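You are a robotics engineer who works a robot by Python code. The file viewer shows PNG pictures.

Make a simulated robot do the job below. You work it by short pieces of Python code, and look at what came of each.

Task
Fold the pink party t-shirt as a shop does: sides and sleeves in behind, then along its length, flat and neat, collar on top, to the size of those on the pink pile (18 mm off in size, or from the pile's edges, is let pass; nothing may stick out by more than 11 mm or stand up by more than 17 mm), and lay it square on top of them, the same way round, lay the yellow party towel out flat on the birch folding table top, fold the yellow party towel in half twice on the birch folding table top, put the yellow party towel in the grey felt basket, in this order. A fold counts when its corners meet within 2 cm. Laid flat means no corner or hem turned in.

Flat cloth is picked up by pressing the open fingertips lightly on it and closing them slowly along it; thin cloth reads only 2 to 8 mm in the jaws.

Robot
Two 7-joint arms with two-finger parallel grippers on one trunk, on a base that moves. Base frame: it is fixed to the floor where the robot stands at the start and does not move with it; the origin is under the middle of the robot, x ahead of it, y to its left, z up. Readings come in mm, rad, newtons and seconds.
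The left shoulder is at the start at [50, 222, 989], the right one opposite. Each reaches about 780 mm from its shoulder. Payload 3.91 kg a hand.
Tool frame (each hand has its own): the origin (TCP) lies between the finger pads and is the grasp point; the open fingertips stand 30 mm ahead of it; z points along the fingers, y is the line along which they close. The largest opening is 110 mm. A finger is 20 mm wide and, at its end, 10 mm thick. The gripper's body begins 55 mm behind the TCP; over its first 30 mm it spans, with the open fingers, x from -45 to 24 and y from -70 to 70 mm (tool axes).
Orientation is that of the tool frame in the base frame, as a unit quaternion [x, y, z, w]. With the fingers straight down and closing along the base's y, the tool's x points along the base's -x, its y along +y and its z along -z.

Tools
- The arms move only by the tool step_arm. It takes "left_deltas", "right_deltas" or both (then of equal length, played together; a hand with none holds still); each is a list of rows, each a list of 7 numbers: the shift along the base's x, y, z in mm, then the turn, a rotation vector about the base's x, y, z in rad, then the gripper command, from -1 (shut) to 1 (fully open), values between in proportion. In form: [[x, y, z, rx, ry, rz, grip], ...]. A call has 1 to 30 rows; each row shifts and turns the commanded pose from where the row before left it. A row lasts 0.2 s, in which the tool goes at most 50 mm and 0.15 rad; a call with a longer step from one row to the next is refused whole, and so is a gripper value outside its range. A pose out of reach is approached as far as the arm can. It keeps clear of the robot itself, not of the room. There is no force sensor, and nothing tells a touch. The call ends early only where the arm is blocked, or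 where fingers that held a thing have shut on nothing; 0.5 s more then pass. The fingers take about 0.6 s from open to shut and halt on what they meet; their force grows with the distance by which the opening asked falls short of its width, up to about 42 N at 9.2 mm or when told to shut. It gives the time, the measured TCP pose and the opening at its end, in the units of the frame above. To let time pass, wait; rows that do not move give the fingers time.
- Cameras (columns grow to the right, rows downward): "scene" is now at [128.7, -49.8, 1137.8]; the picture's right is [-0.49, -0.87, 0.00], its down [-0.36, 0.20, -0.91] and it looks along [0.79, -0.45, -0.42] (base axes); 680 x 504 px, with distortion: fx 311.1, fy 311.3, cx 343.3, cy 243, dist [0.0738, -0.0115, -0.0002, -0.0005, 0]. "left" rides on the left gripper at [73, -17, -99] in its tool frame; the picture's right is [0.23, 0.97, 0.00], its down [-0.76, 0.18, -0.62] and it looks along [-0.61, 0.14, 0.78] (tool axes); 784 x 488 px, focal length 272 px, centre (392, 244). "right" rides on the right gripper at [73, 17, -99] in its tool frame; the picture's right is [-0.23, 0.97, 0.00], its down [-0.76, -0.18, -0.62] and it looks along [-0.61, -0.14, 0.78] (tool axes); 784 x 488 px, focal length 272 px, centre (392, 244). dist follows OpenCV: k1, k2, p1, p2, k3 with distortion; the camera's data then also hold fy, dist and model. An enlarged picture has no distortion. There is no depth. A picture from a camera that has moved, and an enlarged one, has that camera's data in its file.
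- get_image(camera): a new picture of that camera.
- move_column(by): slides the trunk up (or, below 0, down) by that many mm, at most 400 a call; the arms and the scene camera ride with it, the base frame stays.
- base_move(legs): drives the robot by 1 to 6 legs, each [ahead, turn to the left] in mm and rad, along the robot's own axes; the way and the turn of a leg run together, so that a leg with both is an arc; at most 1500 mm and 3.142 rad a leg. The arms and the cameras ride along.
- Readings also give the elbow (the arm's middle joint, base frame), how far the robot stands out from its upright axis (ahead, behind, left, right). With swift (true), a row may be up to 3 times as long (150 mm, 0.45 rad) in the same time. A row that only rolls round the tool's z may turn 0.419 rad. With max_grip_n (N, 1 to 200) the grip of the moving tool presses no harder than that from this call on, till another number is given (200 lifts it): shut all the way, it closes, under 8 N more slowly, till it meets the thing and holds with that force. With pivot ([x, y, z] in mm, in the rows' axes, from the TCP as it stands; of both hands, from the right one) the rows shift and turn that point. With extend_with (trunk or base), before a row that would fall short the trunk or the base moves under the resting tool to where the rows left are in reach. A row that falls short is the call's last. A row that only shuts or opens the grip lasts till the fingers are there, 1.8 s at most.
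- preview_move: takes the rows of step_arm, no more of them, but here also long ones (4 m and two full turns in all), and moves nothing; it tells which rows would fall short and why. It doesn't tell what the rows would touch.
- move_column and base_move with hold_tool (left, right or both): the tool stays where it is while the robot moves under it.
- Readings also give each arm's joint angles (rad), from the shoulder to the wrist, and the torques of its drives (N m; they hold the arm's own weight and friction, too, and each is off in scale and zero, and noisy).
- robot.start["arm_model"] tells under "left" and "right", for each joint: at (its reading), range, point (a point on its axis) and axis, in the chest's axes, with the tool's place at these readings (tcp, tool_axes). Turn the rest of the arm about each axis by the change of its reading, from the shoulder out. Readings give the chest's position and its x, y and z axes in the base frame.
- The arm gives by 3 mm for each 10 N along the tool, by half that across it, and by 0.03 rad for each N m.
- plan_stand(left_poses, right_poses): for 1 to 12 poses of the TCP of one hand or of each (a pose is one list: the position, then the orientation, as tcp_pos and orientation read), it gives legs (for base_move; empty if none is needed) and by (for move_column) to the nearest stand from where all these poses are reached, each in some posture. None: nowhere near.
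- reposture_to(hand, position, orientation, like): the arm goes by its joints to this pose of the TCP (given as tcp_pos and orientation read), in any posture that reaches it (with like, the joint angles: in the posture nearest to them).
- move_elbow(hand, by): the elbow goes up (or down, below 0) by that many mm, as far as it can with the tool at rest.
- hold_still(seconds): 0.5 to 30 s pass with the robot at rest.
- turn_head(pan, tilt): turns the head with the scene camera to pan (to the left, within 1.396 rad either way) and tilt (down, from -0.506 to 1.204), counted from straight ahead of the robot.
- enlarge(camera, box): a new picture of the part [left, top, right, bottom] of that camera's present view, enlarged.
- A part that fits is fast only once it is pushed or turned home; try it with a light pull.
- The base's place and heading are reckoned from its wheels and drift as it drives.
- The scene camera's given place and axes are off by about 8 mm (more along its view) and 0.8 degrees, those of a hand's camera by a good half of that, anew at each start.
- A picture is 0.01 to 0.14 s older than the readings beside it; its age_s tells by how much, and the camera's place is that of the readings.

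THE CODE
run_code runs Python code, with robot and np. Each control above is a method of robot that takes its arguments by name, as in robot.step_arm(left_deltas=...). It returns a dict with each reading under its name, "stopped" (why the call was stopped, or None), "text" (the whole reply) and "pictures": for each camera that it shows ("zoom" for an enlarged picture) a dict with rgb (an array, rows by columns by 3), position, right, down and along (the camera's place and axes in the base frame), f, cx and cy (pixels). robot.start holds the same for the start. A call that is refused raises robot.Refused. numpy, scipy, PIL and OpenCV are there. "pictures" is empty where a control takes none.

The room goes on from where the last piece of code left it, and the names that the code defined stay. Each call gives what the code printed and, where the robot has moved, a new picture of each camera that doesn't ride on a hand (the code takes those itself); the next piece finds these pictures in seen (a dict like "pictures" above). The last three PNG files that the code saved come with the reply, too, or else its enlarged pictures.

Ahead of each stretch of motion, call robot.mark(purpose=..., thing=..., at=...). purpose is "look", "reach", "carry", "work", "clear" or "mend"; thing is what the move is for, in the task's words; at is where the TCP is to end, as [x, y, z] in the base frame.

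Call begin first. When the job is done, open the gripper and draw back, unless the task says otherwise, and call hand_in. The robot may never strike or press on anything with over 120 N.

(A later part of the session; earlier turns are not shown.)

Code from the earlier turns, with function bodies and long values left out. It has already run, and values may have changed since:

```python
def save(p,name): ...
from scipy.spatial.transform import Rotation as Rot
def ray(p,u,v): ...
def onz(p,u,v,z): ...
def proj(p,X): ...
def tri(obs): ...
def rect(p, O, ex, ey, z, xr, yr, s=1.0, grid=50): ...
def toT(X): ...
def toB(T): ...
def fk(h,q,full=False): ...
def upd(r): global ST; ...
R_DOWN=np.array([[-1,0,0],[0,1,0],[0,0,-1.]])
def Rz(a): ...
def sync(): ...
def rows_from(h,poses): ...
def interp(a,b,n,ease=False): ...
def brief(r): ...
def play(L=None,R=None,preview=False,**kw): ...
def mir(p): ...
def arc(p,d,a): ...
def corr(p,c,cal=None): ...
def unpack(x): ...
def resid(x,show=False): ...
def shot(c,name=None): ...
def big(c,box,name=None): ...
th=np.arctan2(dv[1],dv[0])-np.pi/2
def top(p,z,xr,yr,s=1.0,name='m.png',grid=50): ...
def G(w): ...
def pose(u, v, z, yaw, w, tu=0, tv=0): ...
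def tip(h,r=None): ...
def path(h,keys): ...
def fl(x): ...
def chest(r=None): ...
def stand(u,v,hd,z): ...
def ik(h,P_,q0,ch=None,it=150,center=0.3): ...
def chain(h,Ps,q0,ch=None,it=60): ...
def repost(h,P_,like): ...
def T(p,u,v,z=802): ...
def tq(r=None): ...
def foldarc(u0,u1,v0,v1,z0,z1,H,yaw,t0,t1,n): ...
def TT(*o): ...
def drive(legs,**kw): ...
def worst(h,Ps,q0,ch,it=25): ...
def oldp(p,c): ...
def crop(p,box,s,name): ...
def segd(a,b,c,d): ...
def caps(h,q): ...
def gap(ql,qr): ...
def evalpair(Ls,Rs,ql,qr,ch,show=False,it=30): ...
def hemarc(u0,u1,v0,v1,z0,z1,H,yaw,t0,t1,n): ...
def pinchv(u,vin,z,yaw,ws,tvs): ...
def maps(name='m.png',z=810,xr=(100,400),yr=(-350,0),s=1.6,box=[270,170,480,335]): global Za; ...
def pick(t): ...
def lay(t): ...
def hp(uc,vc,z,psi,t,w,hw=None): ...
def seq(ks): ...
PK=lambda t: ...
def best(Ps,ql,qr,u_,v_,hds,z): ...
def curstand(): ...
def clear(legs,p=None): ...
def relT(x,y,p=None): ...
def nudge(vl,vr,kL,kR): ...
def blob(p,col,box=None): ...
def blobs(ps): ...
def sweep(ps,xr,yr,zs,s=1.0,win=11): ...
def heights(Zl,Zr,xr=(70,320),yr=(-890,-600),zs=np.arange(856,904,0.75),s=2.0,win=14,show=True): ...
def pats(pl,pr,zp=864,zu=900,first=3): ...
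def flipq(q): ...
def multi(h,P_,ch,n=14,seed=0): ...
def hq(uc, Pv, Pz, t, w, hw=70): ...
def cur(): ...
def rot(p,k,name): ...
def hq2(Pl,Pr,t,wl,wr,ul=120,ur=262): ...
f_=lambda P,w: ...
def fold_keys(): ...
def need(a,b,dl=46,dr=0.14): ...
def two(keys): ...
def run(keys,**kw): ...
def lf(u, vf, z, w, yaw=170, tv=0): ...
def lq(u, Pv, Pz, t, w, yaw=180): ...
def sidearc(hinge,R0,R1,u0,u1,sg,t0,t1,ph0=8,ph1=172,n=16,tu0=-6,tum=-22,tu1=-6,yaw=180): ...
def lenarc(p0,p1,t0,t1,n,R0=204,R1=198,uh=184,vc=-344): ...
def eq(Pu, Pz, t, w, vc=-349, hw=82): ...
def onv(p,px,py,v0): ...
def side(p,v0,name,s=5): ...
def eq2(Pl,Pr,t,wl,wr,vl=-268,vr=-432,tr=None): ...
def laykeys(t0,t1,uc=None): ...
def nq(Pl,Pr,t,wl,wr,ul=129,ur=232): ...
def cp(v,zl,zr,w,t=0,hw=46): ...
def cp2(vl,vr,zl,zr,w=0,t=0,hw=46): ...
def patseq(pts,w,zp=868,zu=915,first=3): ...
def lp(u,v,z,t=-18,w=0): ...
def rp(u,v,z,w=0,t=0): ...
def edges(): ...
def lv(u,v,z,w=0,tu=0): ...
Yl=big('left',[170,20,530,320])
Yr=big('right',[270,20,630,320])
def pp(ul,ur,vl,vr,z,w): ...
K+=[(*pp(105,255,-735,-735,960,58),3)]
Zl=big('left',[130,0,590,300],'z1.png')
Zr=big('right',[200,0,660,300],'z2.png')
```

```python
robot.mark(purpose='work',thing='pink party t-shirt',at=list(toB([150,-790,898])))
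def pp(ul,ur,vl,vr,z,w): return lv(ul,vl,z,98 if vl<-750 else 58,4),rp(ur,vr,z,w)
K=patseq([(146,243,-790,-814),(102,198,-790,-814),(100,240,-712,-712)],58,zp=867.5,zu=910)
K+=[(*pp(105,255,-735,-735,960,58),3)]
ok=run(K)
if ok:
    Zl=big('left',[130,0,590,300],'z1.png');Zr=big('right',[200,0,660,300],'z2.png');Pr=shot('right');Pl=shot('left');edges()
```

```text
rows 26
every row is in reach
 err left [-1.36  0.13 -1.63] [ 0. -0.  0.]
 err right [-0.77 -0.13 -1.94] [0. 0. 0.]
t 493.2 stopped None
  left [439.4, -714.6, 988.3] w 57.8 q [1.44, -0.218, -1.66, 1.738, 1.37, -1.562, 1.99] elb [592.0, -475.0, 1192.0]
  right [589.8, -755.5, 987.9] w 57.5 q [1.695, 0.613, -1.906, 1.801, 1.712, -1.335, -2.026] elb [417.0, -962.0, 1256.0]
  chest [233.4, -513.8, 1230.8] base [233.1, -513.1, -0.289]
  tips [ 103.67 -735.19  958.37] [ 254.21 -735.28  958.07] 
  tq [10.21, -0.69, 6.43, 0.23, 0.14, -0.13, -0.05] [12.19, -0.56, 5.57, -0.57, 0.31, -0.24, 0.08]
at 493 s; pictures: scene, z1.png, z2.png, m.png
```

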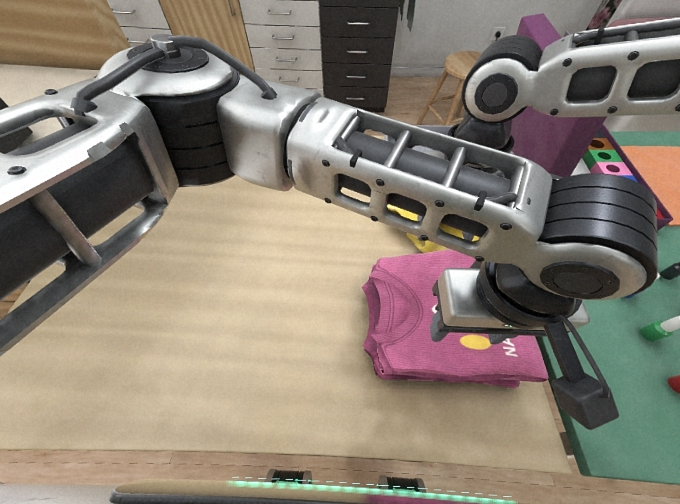

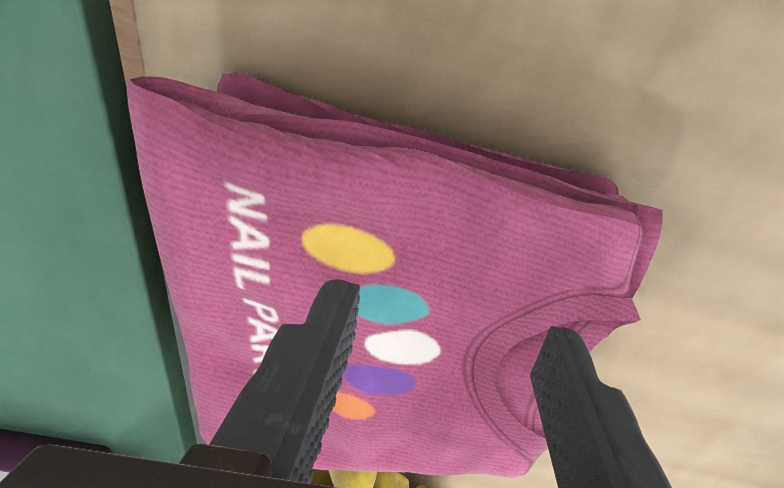

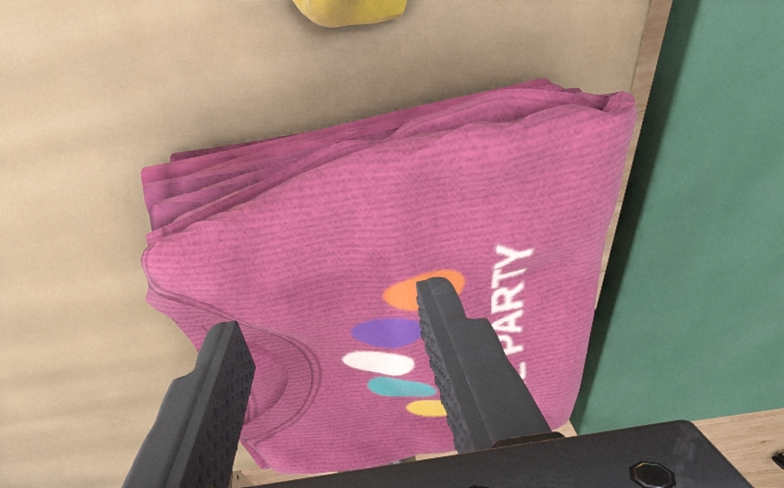

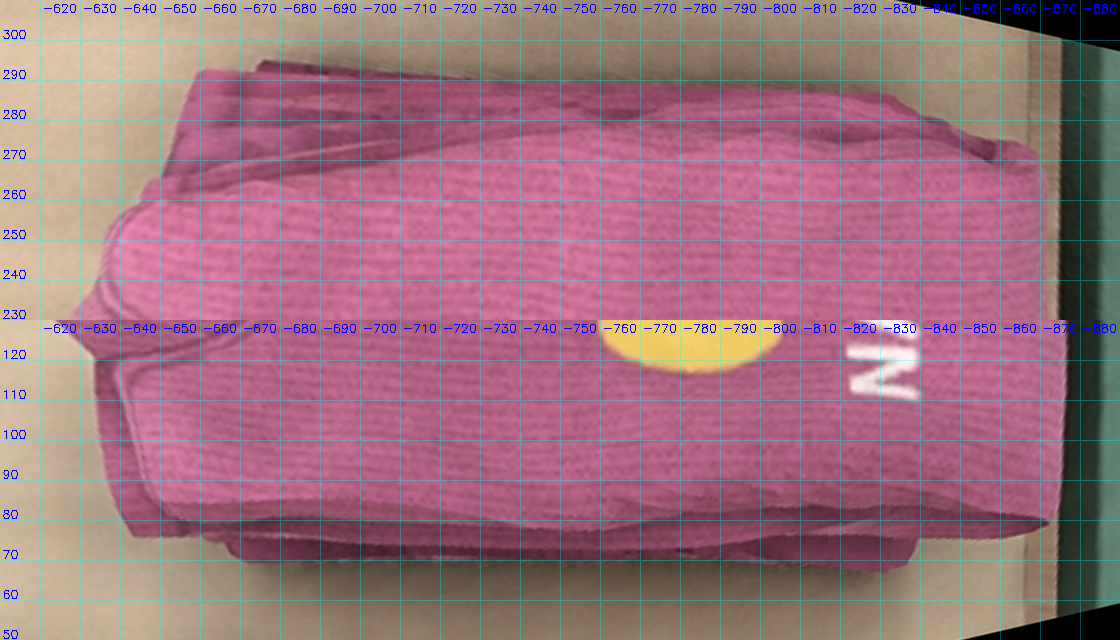

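```python
S1=big('scene',[350,230,570,400])
Yl=big('left',[230,80,430,280],'z1.png');Yr=big('right',[380,110,580,310],'z2.png')
H,Q=heights(big('left',[170,20,530,320]),big('right',[270,20,630,320]),zs=np.arange(862,900,0.75),win=16)
```

```text
offsets [0.35 0.34 0.34 0.34 0.34 0.34 0.34 0.34 0.34 0.34 0.34]
     -630 -650 -670 -690 -710 -730 -750 -770 -790 -810 -830 -850 -870
 295    .    .    .    .    .    .    .    .    .    .    .    .   83
 280    .    .    .    .    .    .    .    .    .    .    .    .   86
 265   79   79   84    .   85    .   86    .    .    .    .   90   78
 250    .   80   84   84   85   83    .    .    .    .    .   98   74
 235    .   97   82   86   85   83   88    .    .    .    .  100   72
 220    .    .    .   86   86   84   85    .    .    .   90  100   80
 205    .    .    .    .    .    .   85   64    .    .    .  100   98
 190    .    .    .   77   76   76   86   85    .    .   79   99   72
 175    .    .   64   75   75   76   86   86  100   79   79  100   68
 160    .    .   62   75   74   76    .   62    .    .   88  100   84
 145    .    .    .   76   76   76    .    .    .   66    .  100   84
 130    .    .   75   76   76   76   77   77    .   65  100  100   84
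 115    .   76   75   76   77   76   76   78    .    .    .  100   78
 100   74   76   81   78    .   78   78    .    .    .    .   91   69
at 493 s; pictures: z1.png, z2.png, m.png
```

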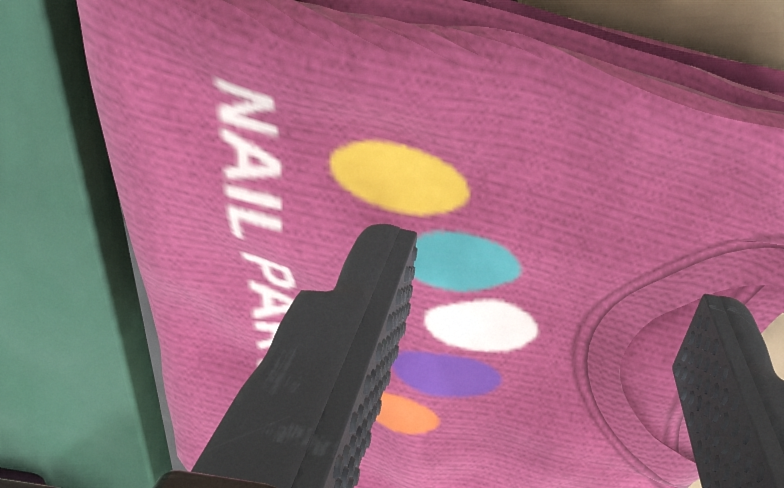

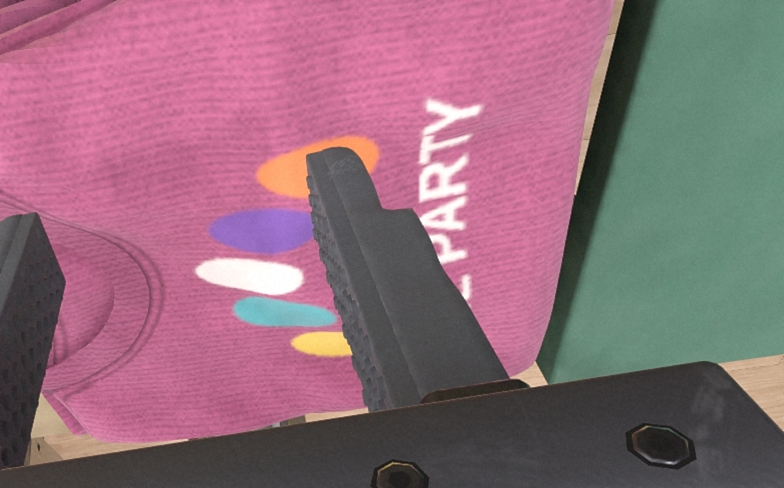

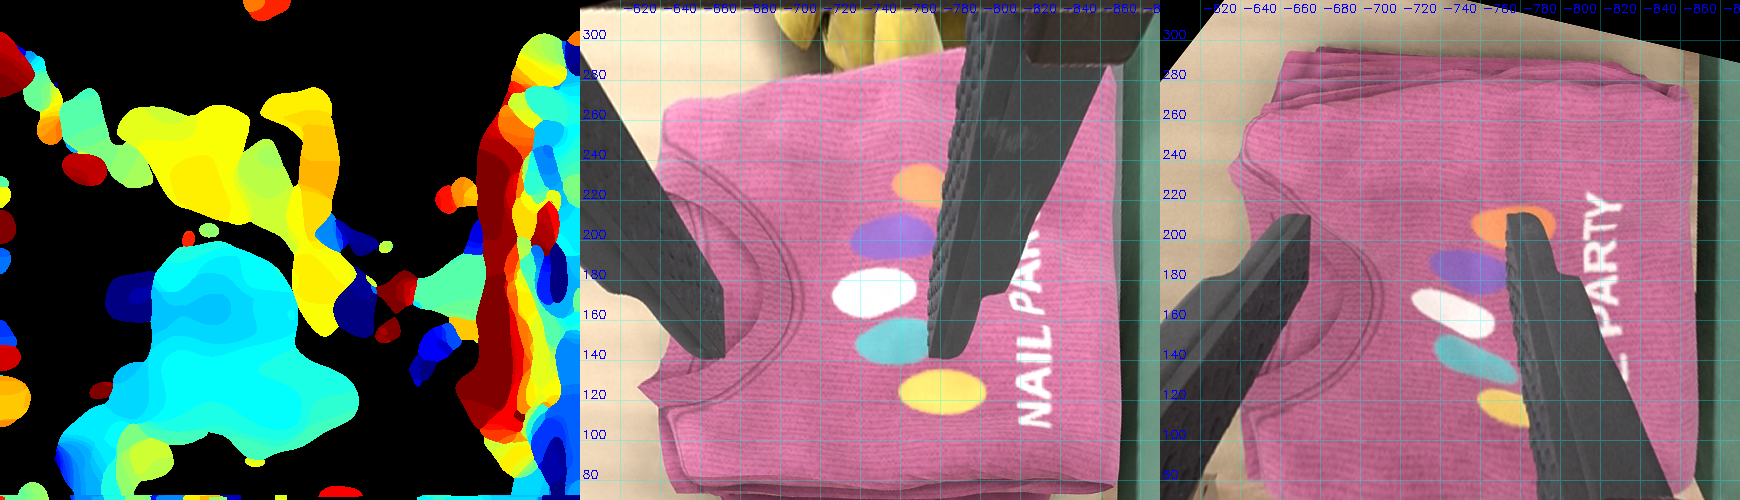

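```python
robot.mark(purpose='work',thing='pink party t-shirt',at=list(toB([281,-800,898])))
K=[(lp(178,-800,915),rp(304,-799,908,34),3),(lp(178,-800,868),rp(304,-799,854,34),3),(lp(178,-800,867.7),rp(295,-799,855,34),1),(lp(178,-800,867.7),rp(291,-799,862,34),2),(lp(178,-800,867.7),rp(279,-799,867,34),3),
(lp(178,-800,868),rp(296,-799,871,34),2),(lp(160,-795,905),rp(292,-795,910,34),2),(lp(105,-770,960),rp(258,-770,960,60),3)]
ok=run(K)
if ok:
    Zl=big('left',[130,0,590,300],'z1.png');Zr=big('right',[200,0,660,300],'z2.png');Pr=shot('right');Pl=shot('left');edges()
```

```text
rows 19
every row is in reach
 err left [-0.33  0.13 -2.08] [ 0. -0.  0.]
 err right [-0.91  0.14 -1.64] [ 0. -0.  0.]
t 497.8 stopped None
  left [431.1, -745.0, 988.8] w 0.0 q [1.368, -0.136, -1.651, 1.855, 1.126, -1.346, 2.065] elb [601.0, -453.0, 1171.0]
  right [583.4, -789.8, 988.2] w 59.5 q [1.693, 0.71, -1.908, 1.819, 1.693, -1.351, -2.101] elb [395.0, -981.0, 1254.0]
  chest [233.2, -513.8, 1231.2] base [233.1, -513.1, -0.289]
  tips [ 104.73 -775.91  960.42] [ 257.13 -770.04  958.36] 
  tq [9.36, -1.23, 6.55, 0.58, -0.06, 0.25, -0.05] [11.17, -0.86, 5.49, -0.86, 0.16, -0.11, 0.12]
at 498 s; pictures: scene, z1.png, z2.png, m.png
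```

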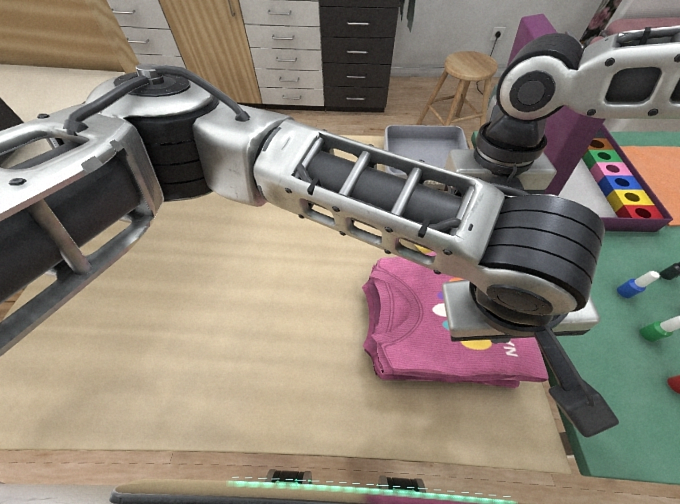

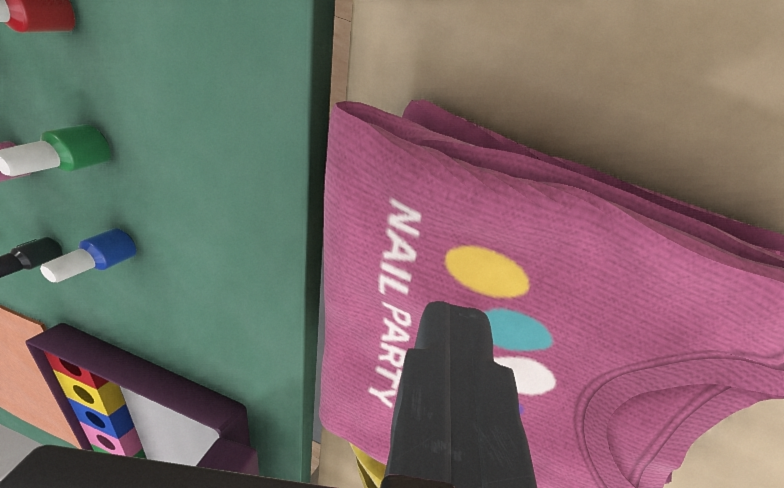

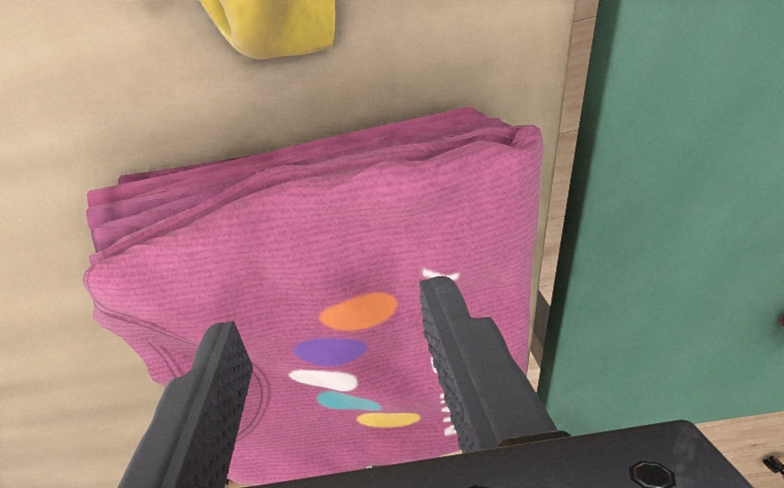

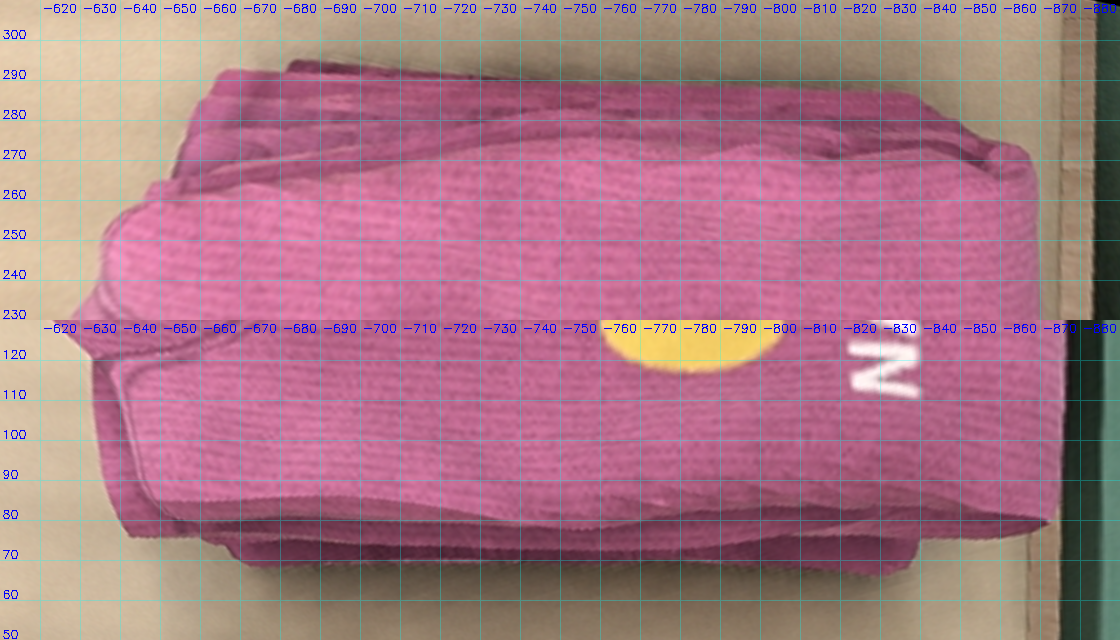

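```python
robot.mark(purpose='work',thing='pink party t-shirt',at=list(toB([76,-750,898])))
K=[(lv(66,-748,915,44,-2),rp(298,-750,912,26),3),(lv(58,-748,890,44,-2),rp(304,-750,888,26),1),(lv(58,-748,855,44,-1),rp(304,-750,854,26),2),(lv(64,-748,856,44),rp(295,-750,855,26),1),(lv(68,-748,862,44,2),rp(291,-750,862,26),2),(lv(78,-748,868,44,3),rp(280,-750,868,26),3),
 (lv(62,-748,872,44),rp(296,-750,872,26),2),(lv(68,-748,910,44,-2),rp(292,-750,910,26),2),(lv(105,-745,965,80,4),rp(255,-745,965,80),3)]
ok=run(K)
if ok:
    Zl=big('left',[130,0,590,300],'z1.png');Zr=big('right',[200,0,660,300],'z2.png');Pr=shot('right');Pl=shot('left');edges()
```

```text
rows 19
every row is in reach
 err left [-0.94  0.38 -2.03] [-0. -0.  0.]
 err right [-0.86 -0.08 -1.64] [0. 0. 0.]
t 502.1 stopped None
  left [437.2, -724.0, 992.9] w 79.8 q [1.431, -0.248, -1.641, 1.7, 1.368, -1.581, 1.976] elb [587.0, -482.0, 1190.0]
  right [587.1, -765.1, 993.2] w 80.2 q [1.688, 0.648, -1.883, 1.813, 1.705, -1.361, -2.044] elb [410.0, -969.0, 1254.0]
  chest [233.2, -513.9, 1231.2] base [233.1, -513.1, -0.289]
  tips [ 104.02 -744.89  962.97] [ 254.12 -745.25  963.37] 
  tq [10.2, -0.04, 6.57, 0.7, 0.07, -0.09, 0.03] [11.2, -0.81, 5.22, -0.73, 0.28, -0.21, 0.04]
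at 502 s; pictures: scene, z1.png, z2.png, m.png
```

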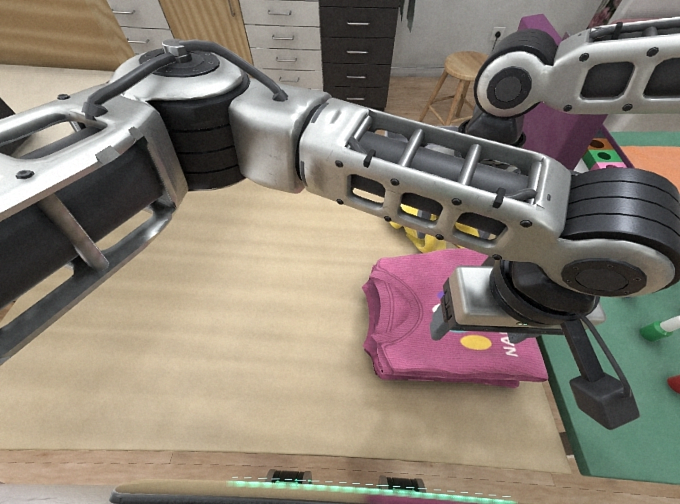

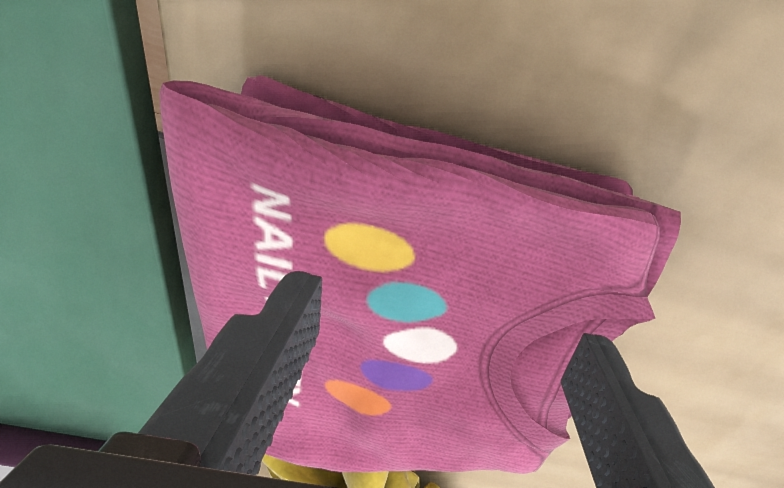

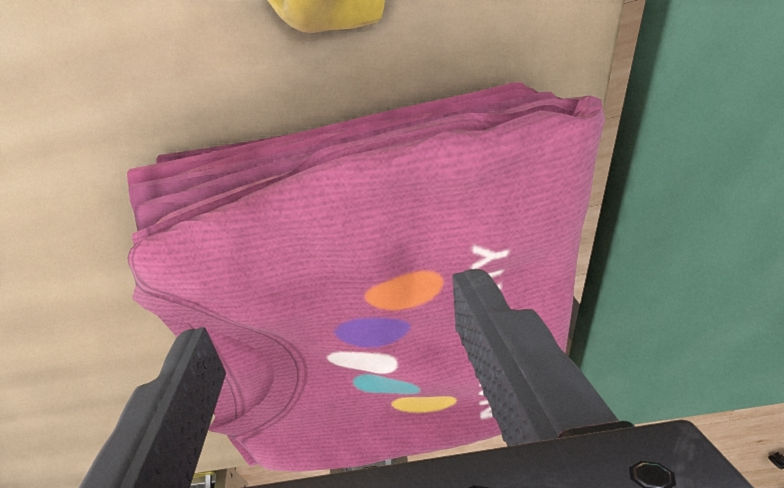

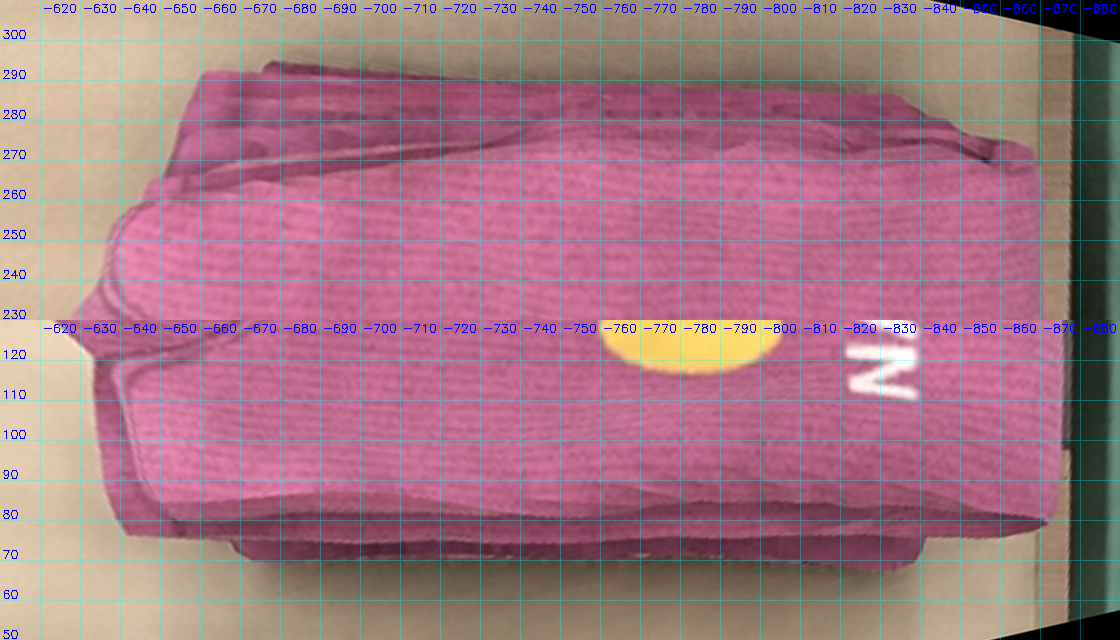

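```python
for n,a,b in [('yellow',(370,247),(424,404)),('teal',(407,302),(386,385)),('white',(420,345),(362,362)),('purple',(397,376),(373,332)),('orange',(358,397),(404,290))]:
    print(n,TT((Zl,*a),(Zr,*b)))
H,Q=heights(big('left',[170,20,530,320]),big('right',[270,20,630,320]),zs=np.arange(862,900,0.75),win=16)
```

```text
yellow (array([ 121. , -780.6,  880.9]), [0.3, 0.3])
teal (array([ 145.1, -758.6,  881.9]), [0.4, 0.4])
white (array([ 168.8, -747.3,  883.6]), [0.4, 0.4])
purple (array([ 191.1, -756.6,  886.6]), [0.1, 0.1])
orange (array([ 213.1, -776.5,  886.3]), [0.3, 0.3])
offsets [0.37 0.37 0.37 0.37 0.37 0.37 0.37 0.37 0.37 0.37 0.37]
     -630 -650 -670 -690 -710 -730 -750 -770 -790 -810 -830 -850 -870
 295    .    .    .    .   77   93    .    .    .    .    .    .    .
 280    .    .    .    .    .   82    .    .    .    .    .    .    .
 265   72   79    .   83   86    .   89    .    .    .    .    .    .
 250   73   80   85   84   85   84   90   88   84   84    .    .    .
 235   71   94   82   86   86   84    .   89   84   86    .    .    .
 220    .   97   66   86   86   84   86   87   82    .    .    .   84
 205    .    .   66   93    .   84   86   88   83    .    .    .   96
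 190    .    .   78   77   76    .   86   88    .   62    .    .   86
 175    .   63   76   77   75   76   86   87   80   62    .   85  100
 160    .   62   75   75   75   76   88   88   70   62    .    .  100
 145   64    .   75   76   76   76   76   90    .   63    .    .   89
 130   86   97   75   76   76   76   76   77   83    .    .    .   72
 115   65   76   76   76   76   76   77   77   79    .    .   65   64
 100   68   76   85    .    .    .    .    .    .    .  100    .    .
at 502 s; pictures: m.png
```

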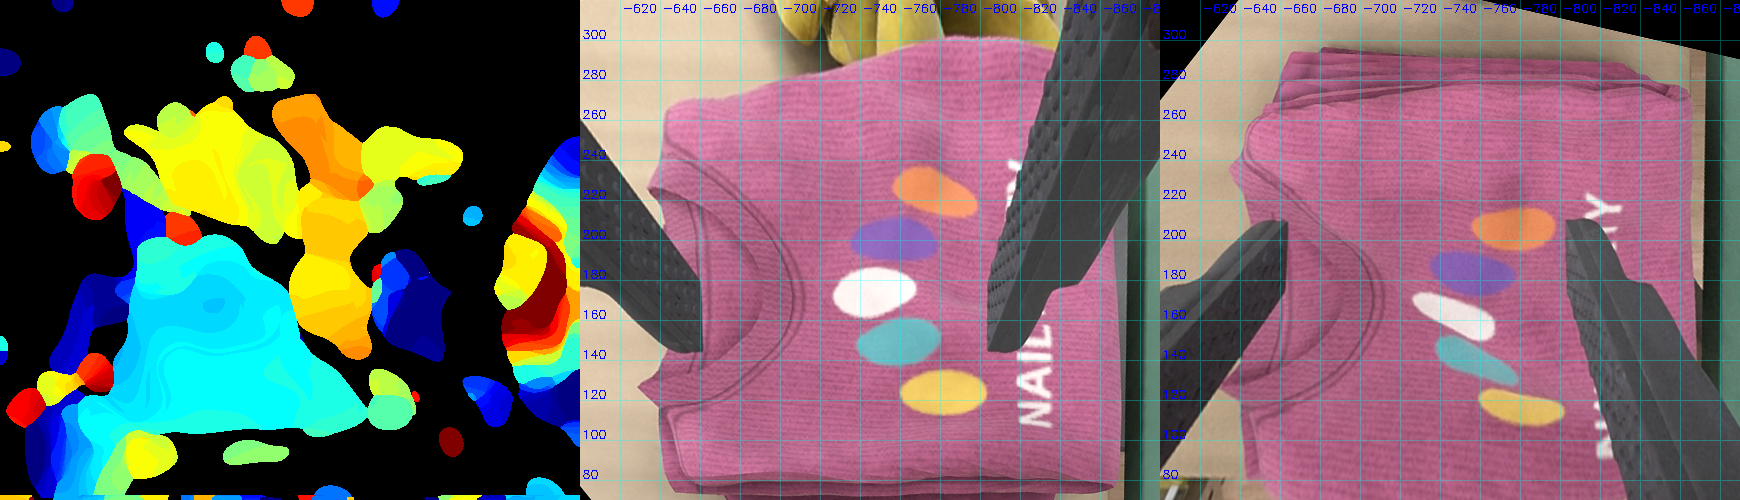

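```python
robot.mark(purpose='reach',thing='yellow party towel',at=list(toB([385,-830,990])))
K=[(pose(270,-520,965,280,60),pose(385,-825,960,100,60),8)]
ok=run(K)
if ok:
    Pl=shot('left','l.png');Pr=shot('right','r.png');S1=big('scene',[370,170,510,275],'z3.png')
```

```text
rows 10
every row is in reach
 err left [-1.31  0.08 -2.3 ] [ 0.  0. -0.]
 err right [-1.35  0.35 -1.6 ] [ 0. -0. -0.]
t 504.7 stopped None
  left [657.0, -550.9, 992.7] w 58.8 q [1.522, 0.52, -1.669, 1.799, 1.503, -1.463, -0.093] elb [638.0, -265.0, 1215.0]
  right [688.1, -875.1, 988.4] w 59.2 q [1.665, 0.6, -1.915, 1.297, 1.73, -1.311, -1.101] elb [420.0, -960.0, 1248.0]
  chest [233.1, -514.0, 1230.7] base [233.1, -513.1, -0.289]
  tips [ 268.66 -520.24  962.7 ] [ 383.67 -824.92  958.4 ] 
  tq [13.06, 0.44, 6.15, 0.34, 0.05, -0.16, 0.02] [13.98, -0.86, 5.06, -0.86, 0.1, -0.16, 0.05]
at 505 s; pictures: scene, l.png, r.png, z3.png
```

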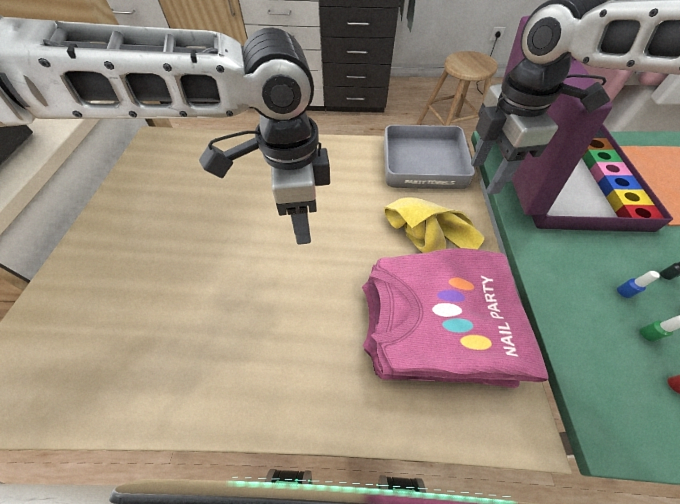

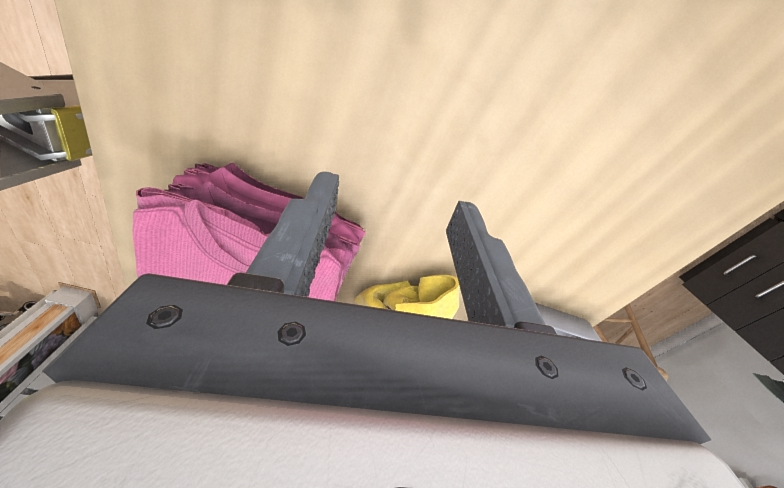

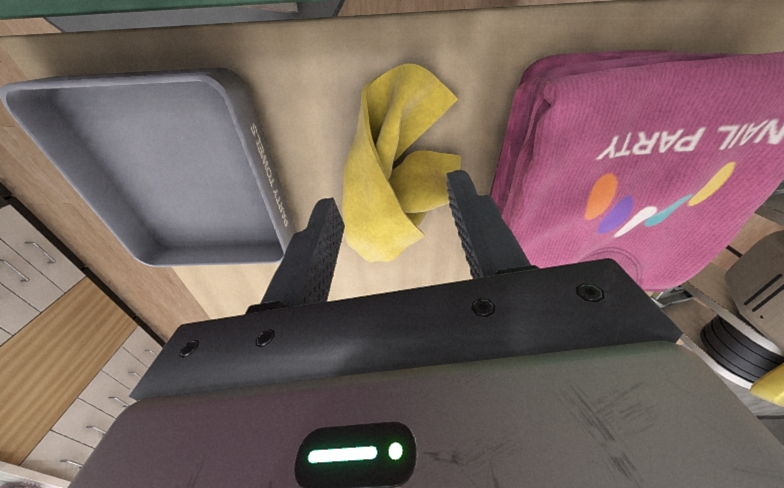

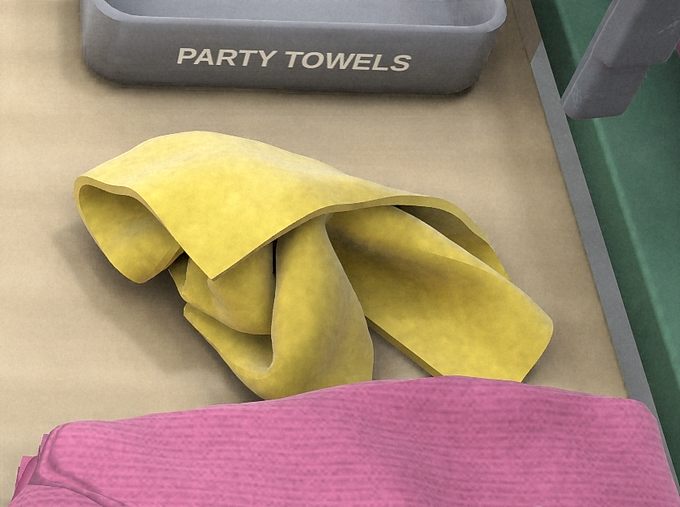

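```python
Zr=big('right',[310,45,500,280],'z1.png');Zl=big('left',[345,255,475,330],'z2.png');Sp=big('scene',[350,230,570,400],'z3.png')
print(toT(np.array(Pr['position'])),toT(np.array(Pl['position'])))
```

```text
[ 378.63 -898.86 1087.21] [ 240.23 -454.29 1086.18]
at 505 s; pictures: z1.png, z2.png, z3.png
```

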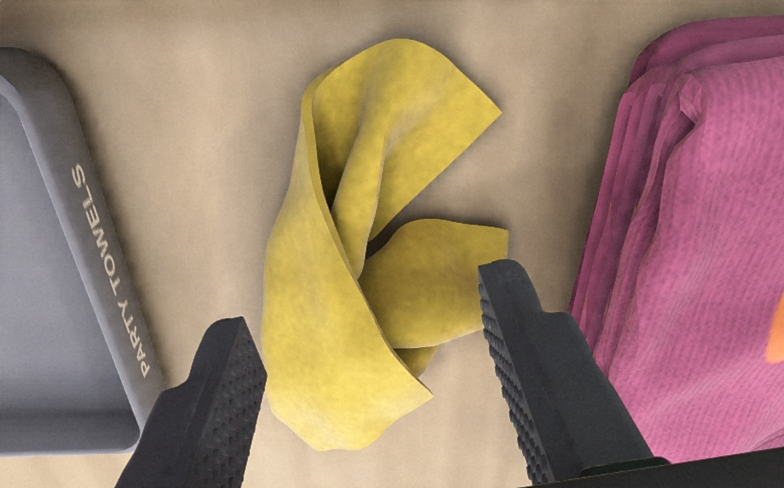

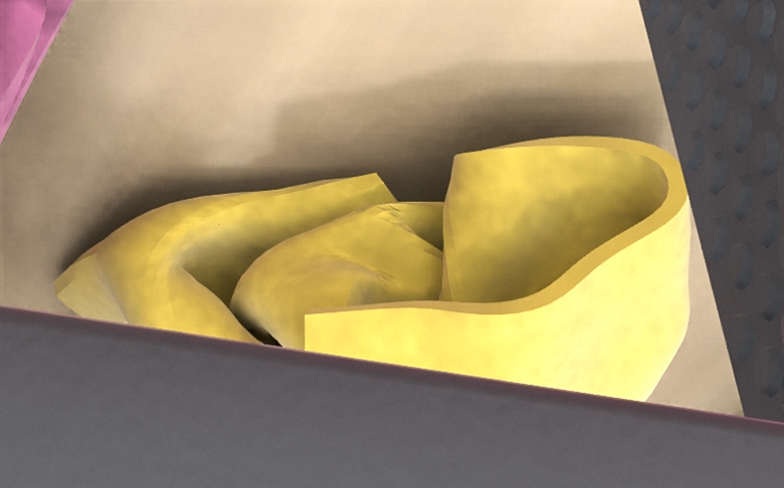

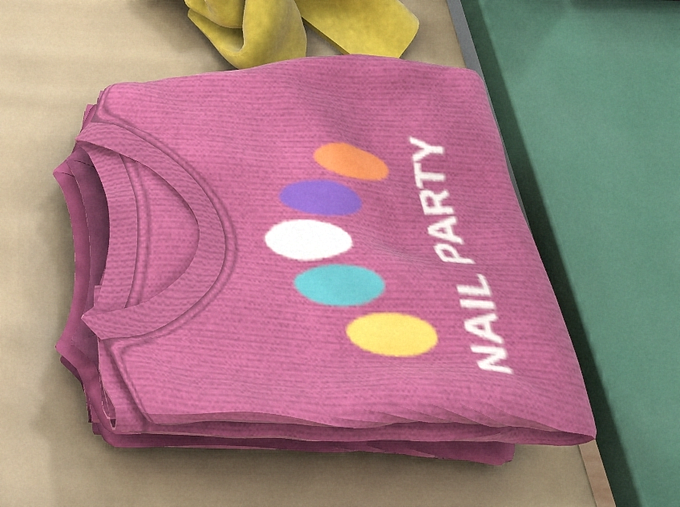

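```python
print('A',TT((S1,212,279),(Zr,432,394),(Zl,305,315)))
print('B',TT((S1,523,383),(Zr,501,112)),T(Zr,501,112,804))
print('C?',TT((S1,140,283),(Zl,455,155)))
print('D?',TT((S1,185,307),(Zl,377,175)))
print('E',T(Zr,508,229,804),T(Zr,508,229,815))
def curve(p,pts,q,qpts,zs=np.arange(800,880,0.5)):
    qp=np.array(qpts,float);d=np.r_[0,np.cumsum(np.linalg.norm(np.diff(qp,axis=0),axis=1))];s=np.arange(0,d[-1],0.5);Q=np.c_[np.interp(s,d,qp[:,0]),np.interp(s,d,qp[:,1])];out=[]
    for px in pts:
        X=np.array([T(p,*px,z) for z in zs]);uv=proj(q,np.array([toB(x) for x in X]));e=np.linalg.norm(uv[:,None]-Q[None],axis=2).min(1);i=e.argmin();out.append(X[i]);print(px,np.round(X[i],1),round(e[i],1))
    return np.array(out)
E1=curve(Zr,[(432,394),(395,352),(360,283),(335,228),(316,170),(308,110),(325,72),(365,50),(405,39),(445,60),(501,112)],S1,[(212,279),(275,236),(330,206),(400,197),(445,203),(490,240),(510,282),(548,315),(552,335),(523,383)])
print(np.linalg.norm(np.diff(E1,axis=0),axis=1).sum())
E2=curve(Zl,[(305,315),(400,305),(500,303),(560,275),(640,230),(678,190),(660,150),(600,140),(520,145),(455,155)],S1,[(212,279),(165,226),(132,190),(105,185),(82,178),(75,195),(85,230),(110,265),(140,283)])
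Bs=big('scene',[370,115,490,200],'z1.png')
top(Pr,804,(280,520),(-890,-640),3,'m.png',20)
```

```text
A (array([ 354.9, -719.2,  850. ]), [1.1, 0.5, 1.5])
B (array([ 324.4, -847. ,  823.8]), [1.7, 1.7]) [ 321.48 -841.67  804.  ]
C? (array([ 385.9, -698.3,  807.1]), [1.3, 1.3])
D? (array([ 375.4, -717.9,  801.9]), [0.0, 0.0])
E [ 312.91 -787.56  804.  ] [ 315.46 -791.88  815.  ]
(432, 394) [ 354.4 -718.8  849.5] 1.3
(395, 352) [ 373.5 -755.6  864.5] 0.1
(360, 283) [ 387.7 -790.3  862.5] 0.1
(335, 228) [ 397.1 -811.1  852.5] 0.2
(316, 170) [ 403.9 -831.   838.5] 0.4
(308, 110) [ 406.5 -850.2  819.5] 0.3
(325, 72) [ 398.9 -861.9  806. ] 0.3
(365, 50) [ 381.2 -869.   807. ] 0.2
(405, 39) [ 364.7 -872.5  812.5] 0.2
(445, 60) [ 349.5 -865.7  824.5] 0.2
(501, 112) [ 331.1 -851.3  851.5] 0.4
271.4365666267316
(305, 315) [ 354.4 -714.9  854.5] 0.2
(400, 305) [ 372.6 -704.8  853.5] 0.2
(500, 303) [ 389.3 -690.9  858. ] 0.2
(560, 275) [ 404.9 -689.7  846. ] 0.1
(640, 230) [ 413.3 -669.6  846.5] 4.7
(678, 190) [ 428.4 -672.1  827. ] 0.2
(660, 150) [ 424.2 -669.8  818. ] 0.3
(600, 140) [ 409.9 -672.4  818. ] 0.2
(520, 145) [ 391.5 -677.7  822. ] 0.1
(455, 155) [ 378.9 -685.4  823. ] 0.1
at 505 s; pictures: z1.png, m.png
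```

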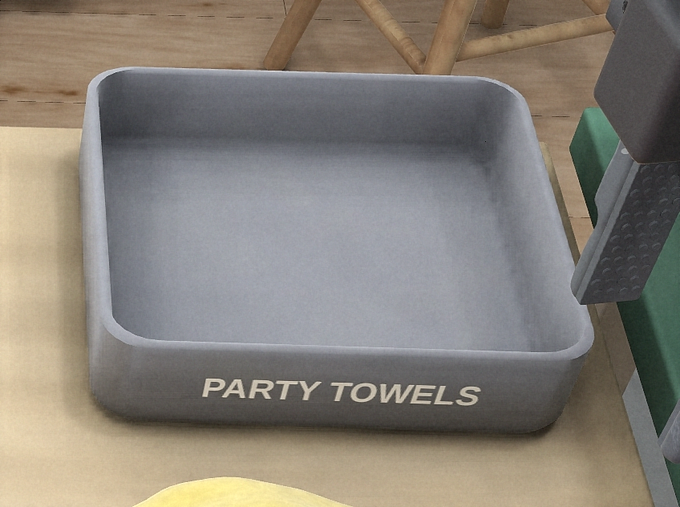

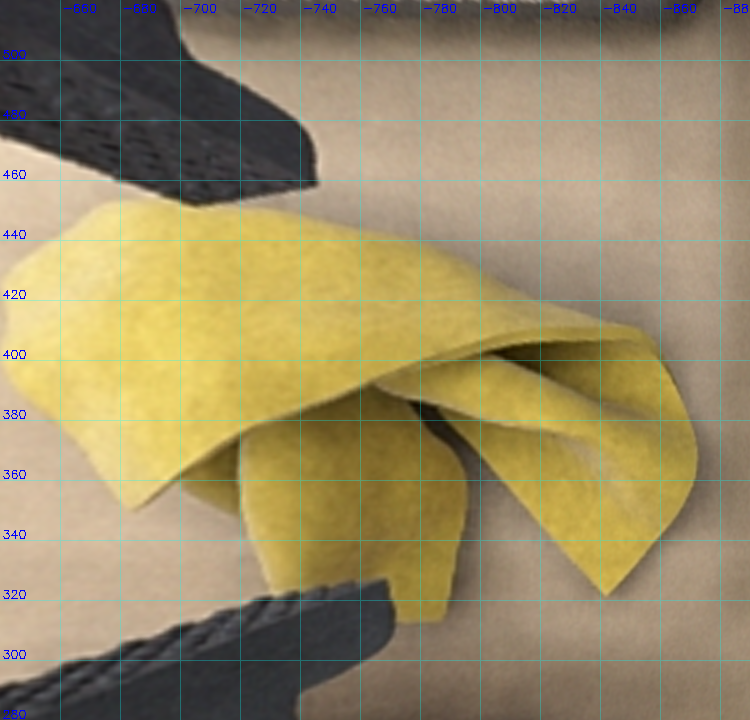

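```python
def fp(P,psi,t,w,yaw0=0):
    # pose by the lower finger's inner tip edge P; the fingers point along heading psi (deg from -v toward +u), t deg off the vertical
    R=Rz(th+np.radians(psi))@Rot.from_euler('x',-t,degrees=True).as_matrix()@Rz(np.radians(yaw0))@R_DOWN
    up=Rz(th+np.radians(psi))@np.array([0,-np.cos(np.radians(t)),np.sin(np.radians(t))])
    return (toB(P)+w/2*up-30*R[:,2],R,G(w))
k=fp([352,-672,838],20,50,48);print(toT(k[0]+30*k[1][:,2]),k[1][:,2])
robot.mark(purpose='reach',thing='yellow party towel',at=list(fp([373,-727,832],20,50,48)[0]))
K=[(fp([345,-620,905],5,40,48),None,5),(k,None,3)]
ok=run(K)
if ok:
    Zl=big('left',[250,60,560,300],'z1.png');Zr=big('right',[310,100,500,300],'z2.png')
```

```text
[ 357.28 -686.5   856.39] [ 0.06 -0.76 -0.64]
rows 15
every row is in reach
 err left [-1.12 -0.49 -2.17] [0.   0.01 0.  ]
t 508.2 stopped None
  left [695.9, -712.1, 873.5] w 46.8 q [1.021, 0.349, -1.546, 1.339, 1.368, -0.449, 1.229] elb [602.0, -304.0, 1082.0]
  right [688.2, -874.6, 988.7] w 59.2 q [1.667, 0.6, -1.913, 1.299, 1.73, -1.311, -1.103] elb [420.0, -960.0, 1248.0]
  chest [233.2, -513.7, 1230.7] base [233.1, -513.1, -0.289]
  tips [ 356.26 -687.22  854.15] [ 383.64 -824.41  958.7 ] 
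  tq [12.51, -0.26, 5.89, 2.73, 0.17, 0.75, 0.03] [13.55, -0.34, 4.88, -0.85, 0.12, -0.05, 0.09]
at 508 s; pictures: scene, z1.png, z2.png
```

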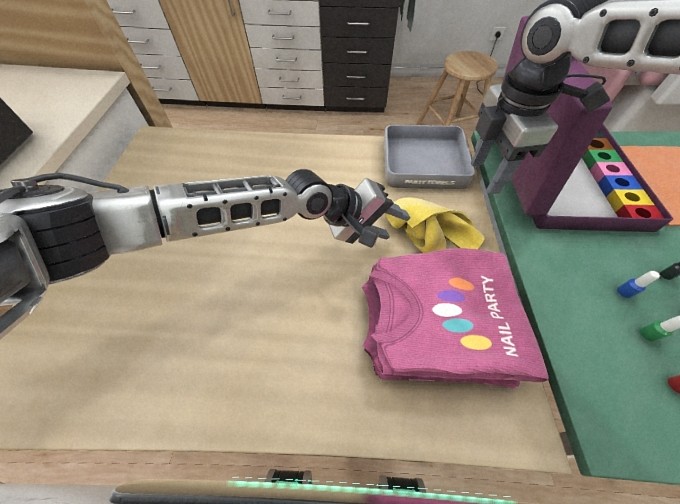

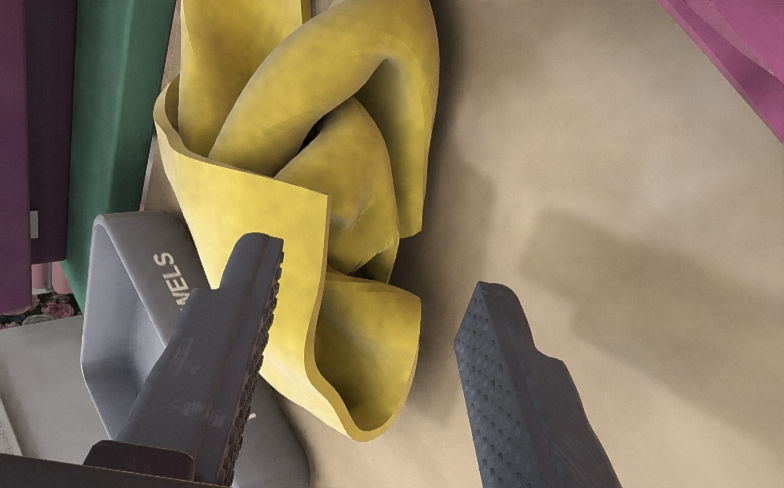

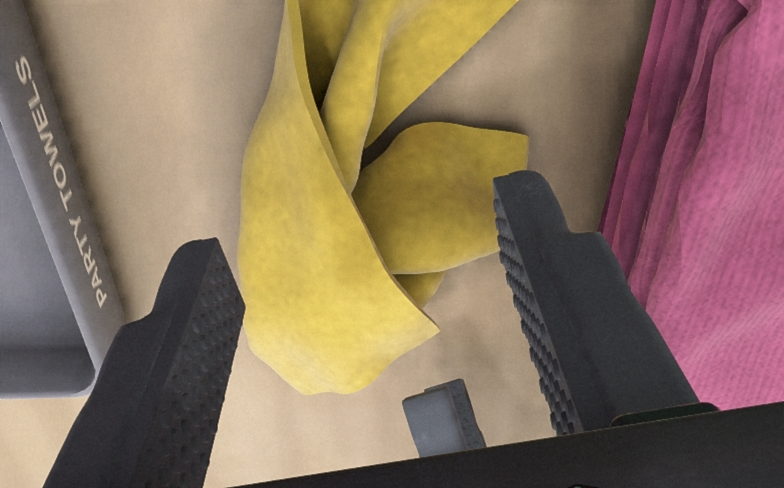

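```python
S2=big('scene',[370,170,510,275],'z3.png')
print('A',TT((Zl,329,195),(Zr,439,331),(S2,212,279)))
print('D',TT((Zl,421,235),(S2,185,307)))
print('lump left',TT((Zl,399,238),(S2,183,300)), TT((Zl,353,97),(S2,270,333)))
curve(Zl,[(328,230),(326,265),(315,320),(306,360)],Zr,[(439,331),(410,350),(385,362),(370,382),(345,393),(310,393)],zs=np.arange(830,880,0.5));
curve(Zl,[(280,181),(230,166),(185,152)],Zr,[(439,331),(410,302),(385,262),(355,195),(325,130)],zs=np.arange(830,880,0.5));
print([np.round(T(Zl,355,220,z)) for z in (815,825,835)],[np.round(proj(S2,toB(T(Zl,355,220,z)))[0]) for z in (815,825,835)])
```

```text
A (array([ 353.7, -718.5,  850.9]), [0.2, 0.6, 0.7])
D (array([ 377.7, -718.5,  798.1]), [0.7, 0.7])
lump left (array([ 370. , -714. ,  815.9]), [1.0, 1.0]) (array([ 342.9, -745.7,  829.6]), [0.9, 0.9])
(328, 230) [ 361.  -712.8  851.5] 0.5
(326, 265) [ 369.5 -707.5  851.5] 0.7
(315, 320) [ 382.6 -698.3  855. ] 0.3
(306, 360) [ 393.5 -691.6  857.5] 0.6
(280, 181) [ 356.5 -727.3  861. ] 0.1
(230, 166) [ 361.3 -738.6  869. ] 0.1
(185, 152) [ 364.7 -748.   877. ] 0.1
[array([ 384., -734.,  815.]), array([ 375., -727.,  825.]), array([ 366., -719.,  835.])] [array([226., 275.]), array([215., 277.]), array([203., 279.])]
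at 508 s; pictures: z3.png
```

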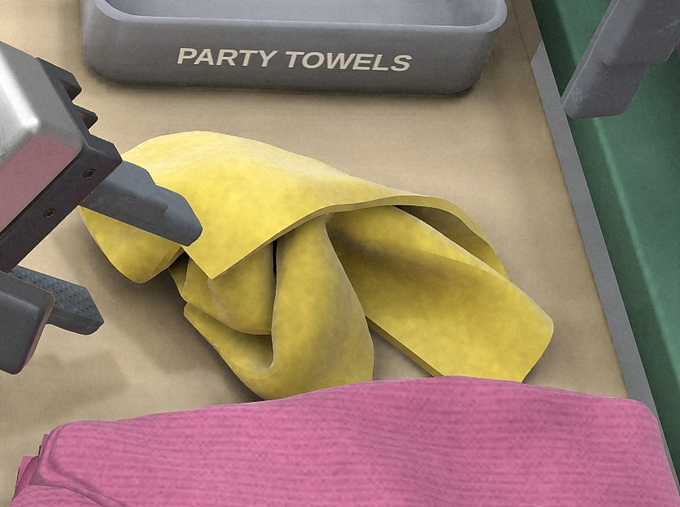

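```python
robot.mark(purpose='reach',thing='yellow party towel',at=list(fp([372,-728,868],20,50,0)[0]))
K=[(fp([372.5,-727,835.5],20,50,46),None,3),(fp([372.5,-728,852],20,50,34),None,2,False),(fp([373,-730,866],20,50,0),None,3,False),(fp([373,-730,867],20,50,0),None,1)]
ok=run(K)
if ok:
    Zl=big('left',[250,60,560,300],'z1.png');S2=big('scene',[370,170,510,275],'z3.png')
```

```text
rows 9
every row is in reach
 err left [-1.01 -0.48 -2.08] [ 0. -0. -0.]
t 510.3 stopped None
  left [699.8, -758.2, 884.2] w 4.0 q [1.042, 0.201, -1.517, 1.19, 1.382, -0.489, 1.21] elb [601.0, -349.0, 1083.0]
  right [688.2, -874.7, 988.5] w 59.2 q [1.665, 0.6, -1.913, 1.299, 1.73, -1.311, -1.103] elb [420.0, -960.0, 1248.0]
  chest [233.2, -513.8, 1230.7] base [233.1, -513.1, -0.289]
  tips [ 372.15 -730.68  864.86] [ 383.66 -824.51  958.5 ] 
  tq [13.8, -0.49, 5.61, 2.5, 0.26, 0.64, 0.02] [14.08, -0.4, 4.79, -0.89, 0.15, -0.14, 0.12]
at 510 s; pictures: scene, z1.png, z3.png
```

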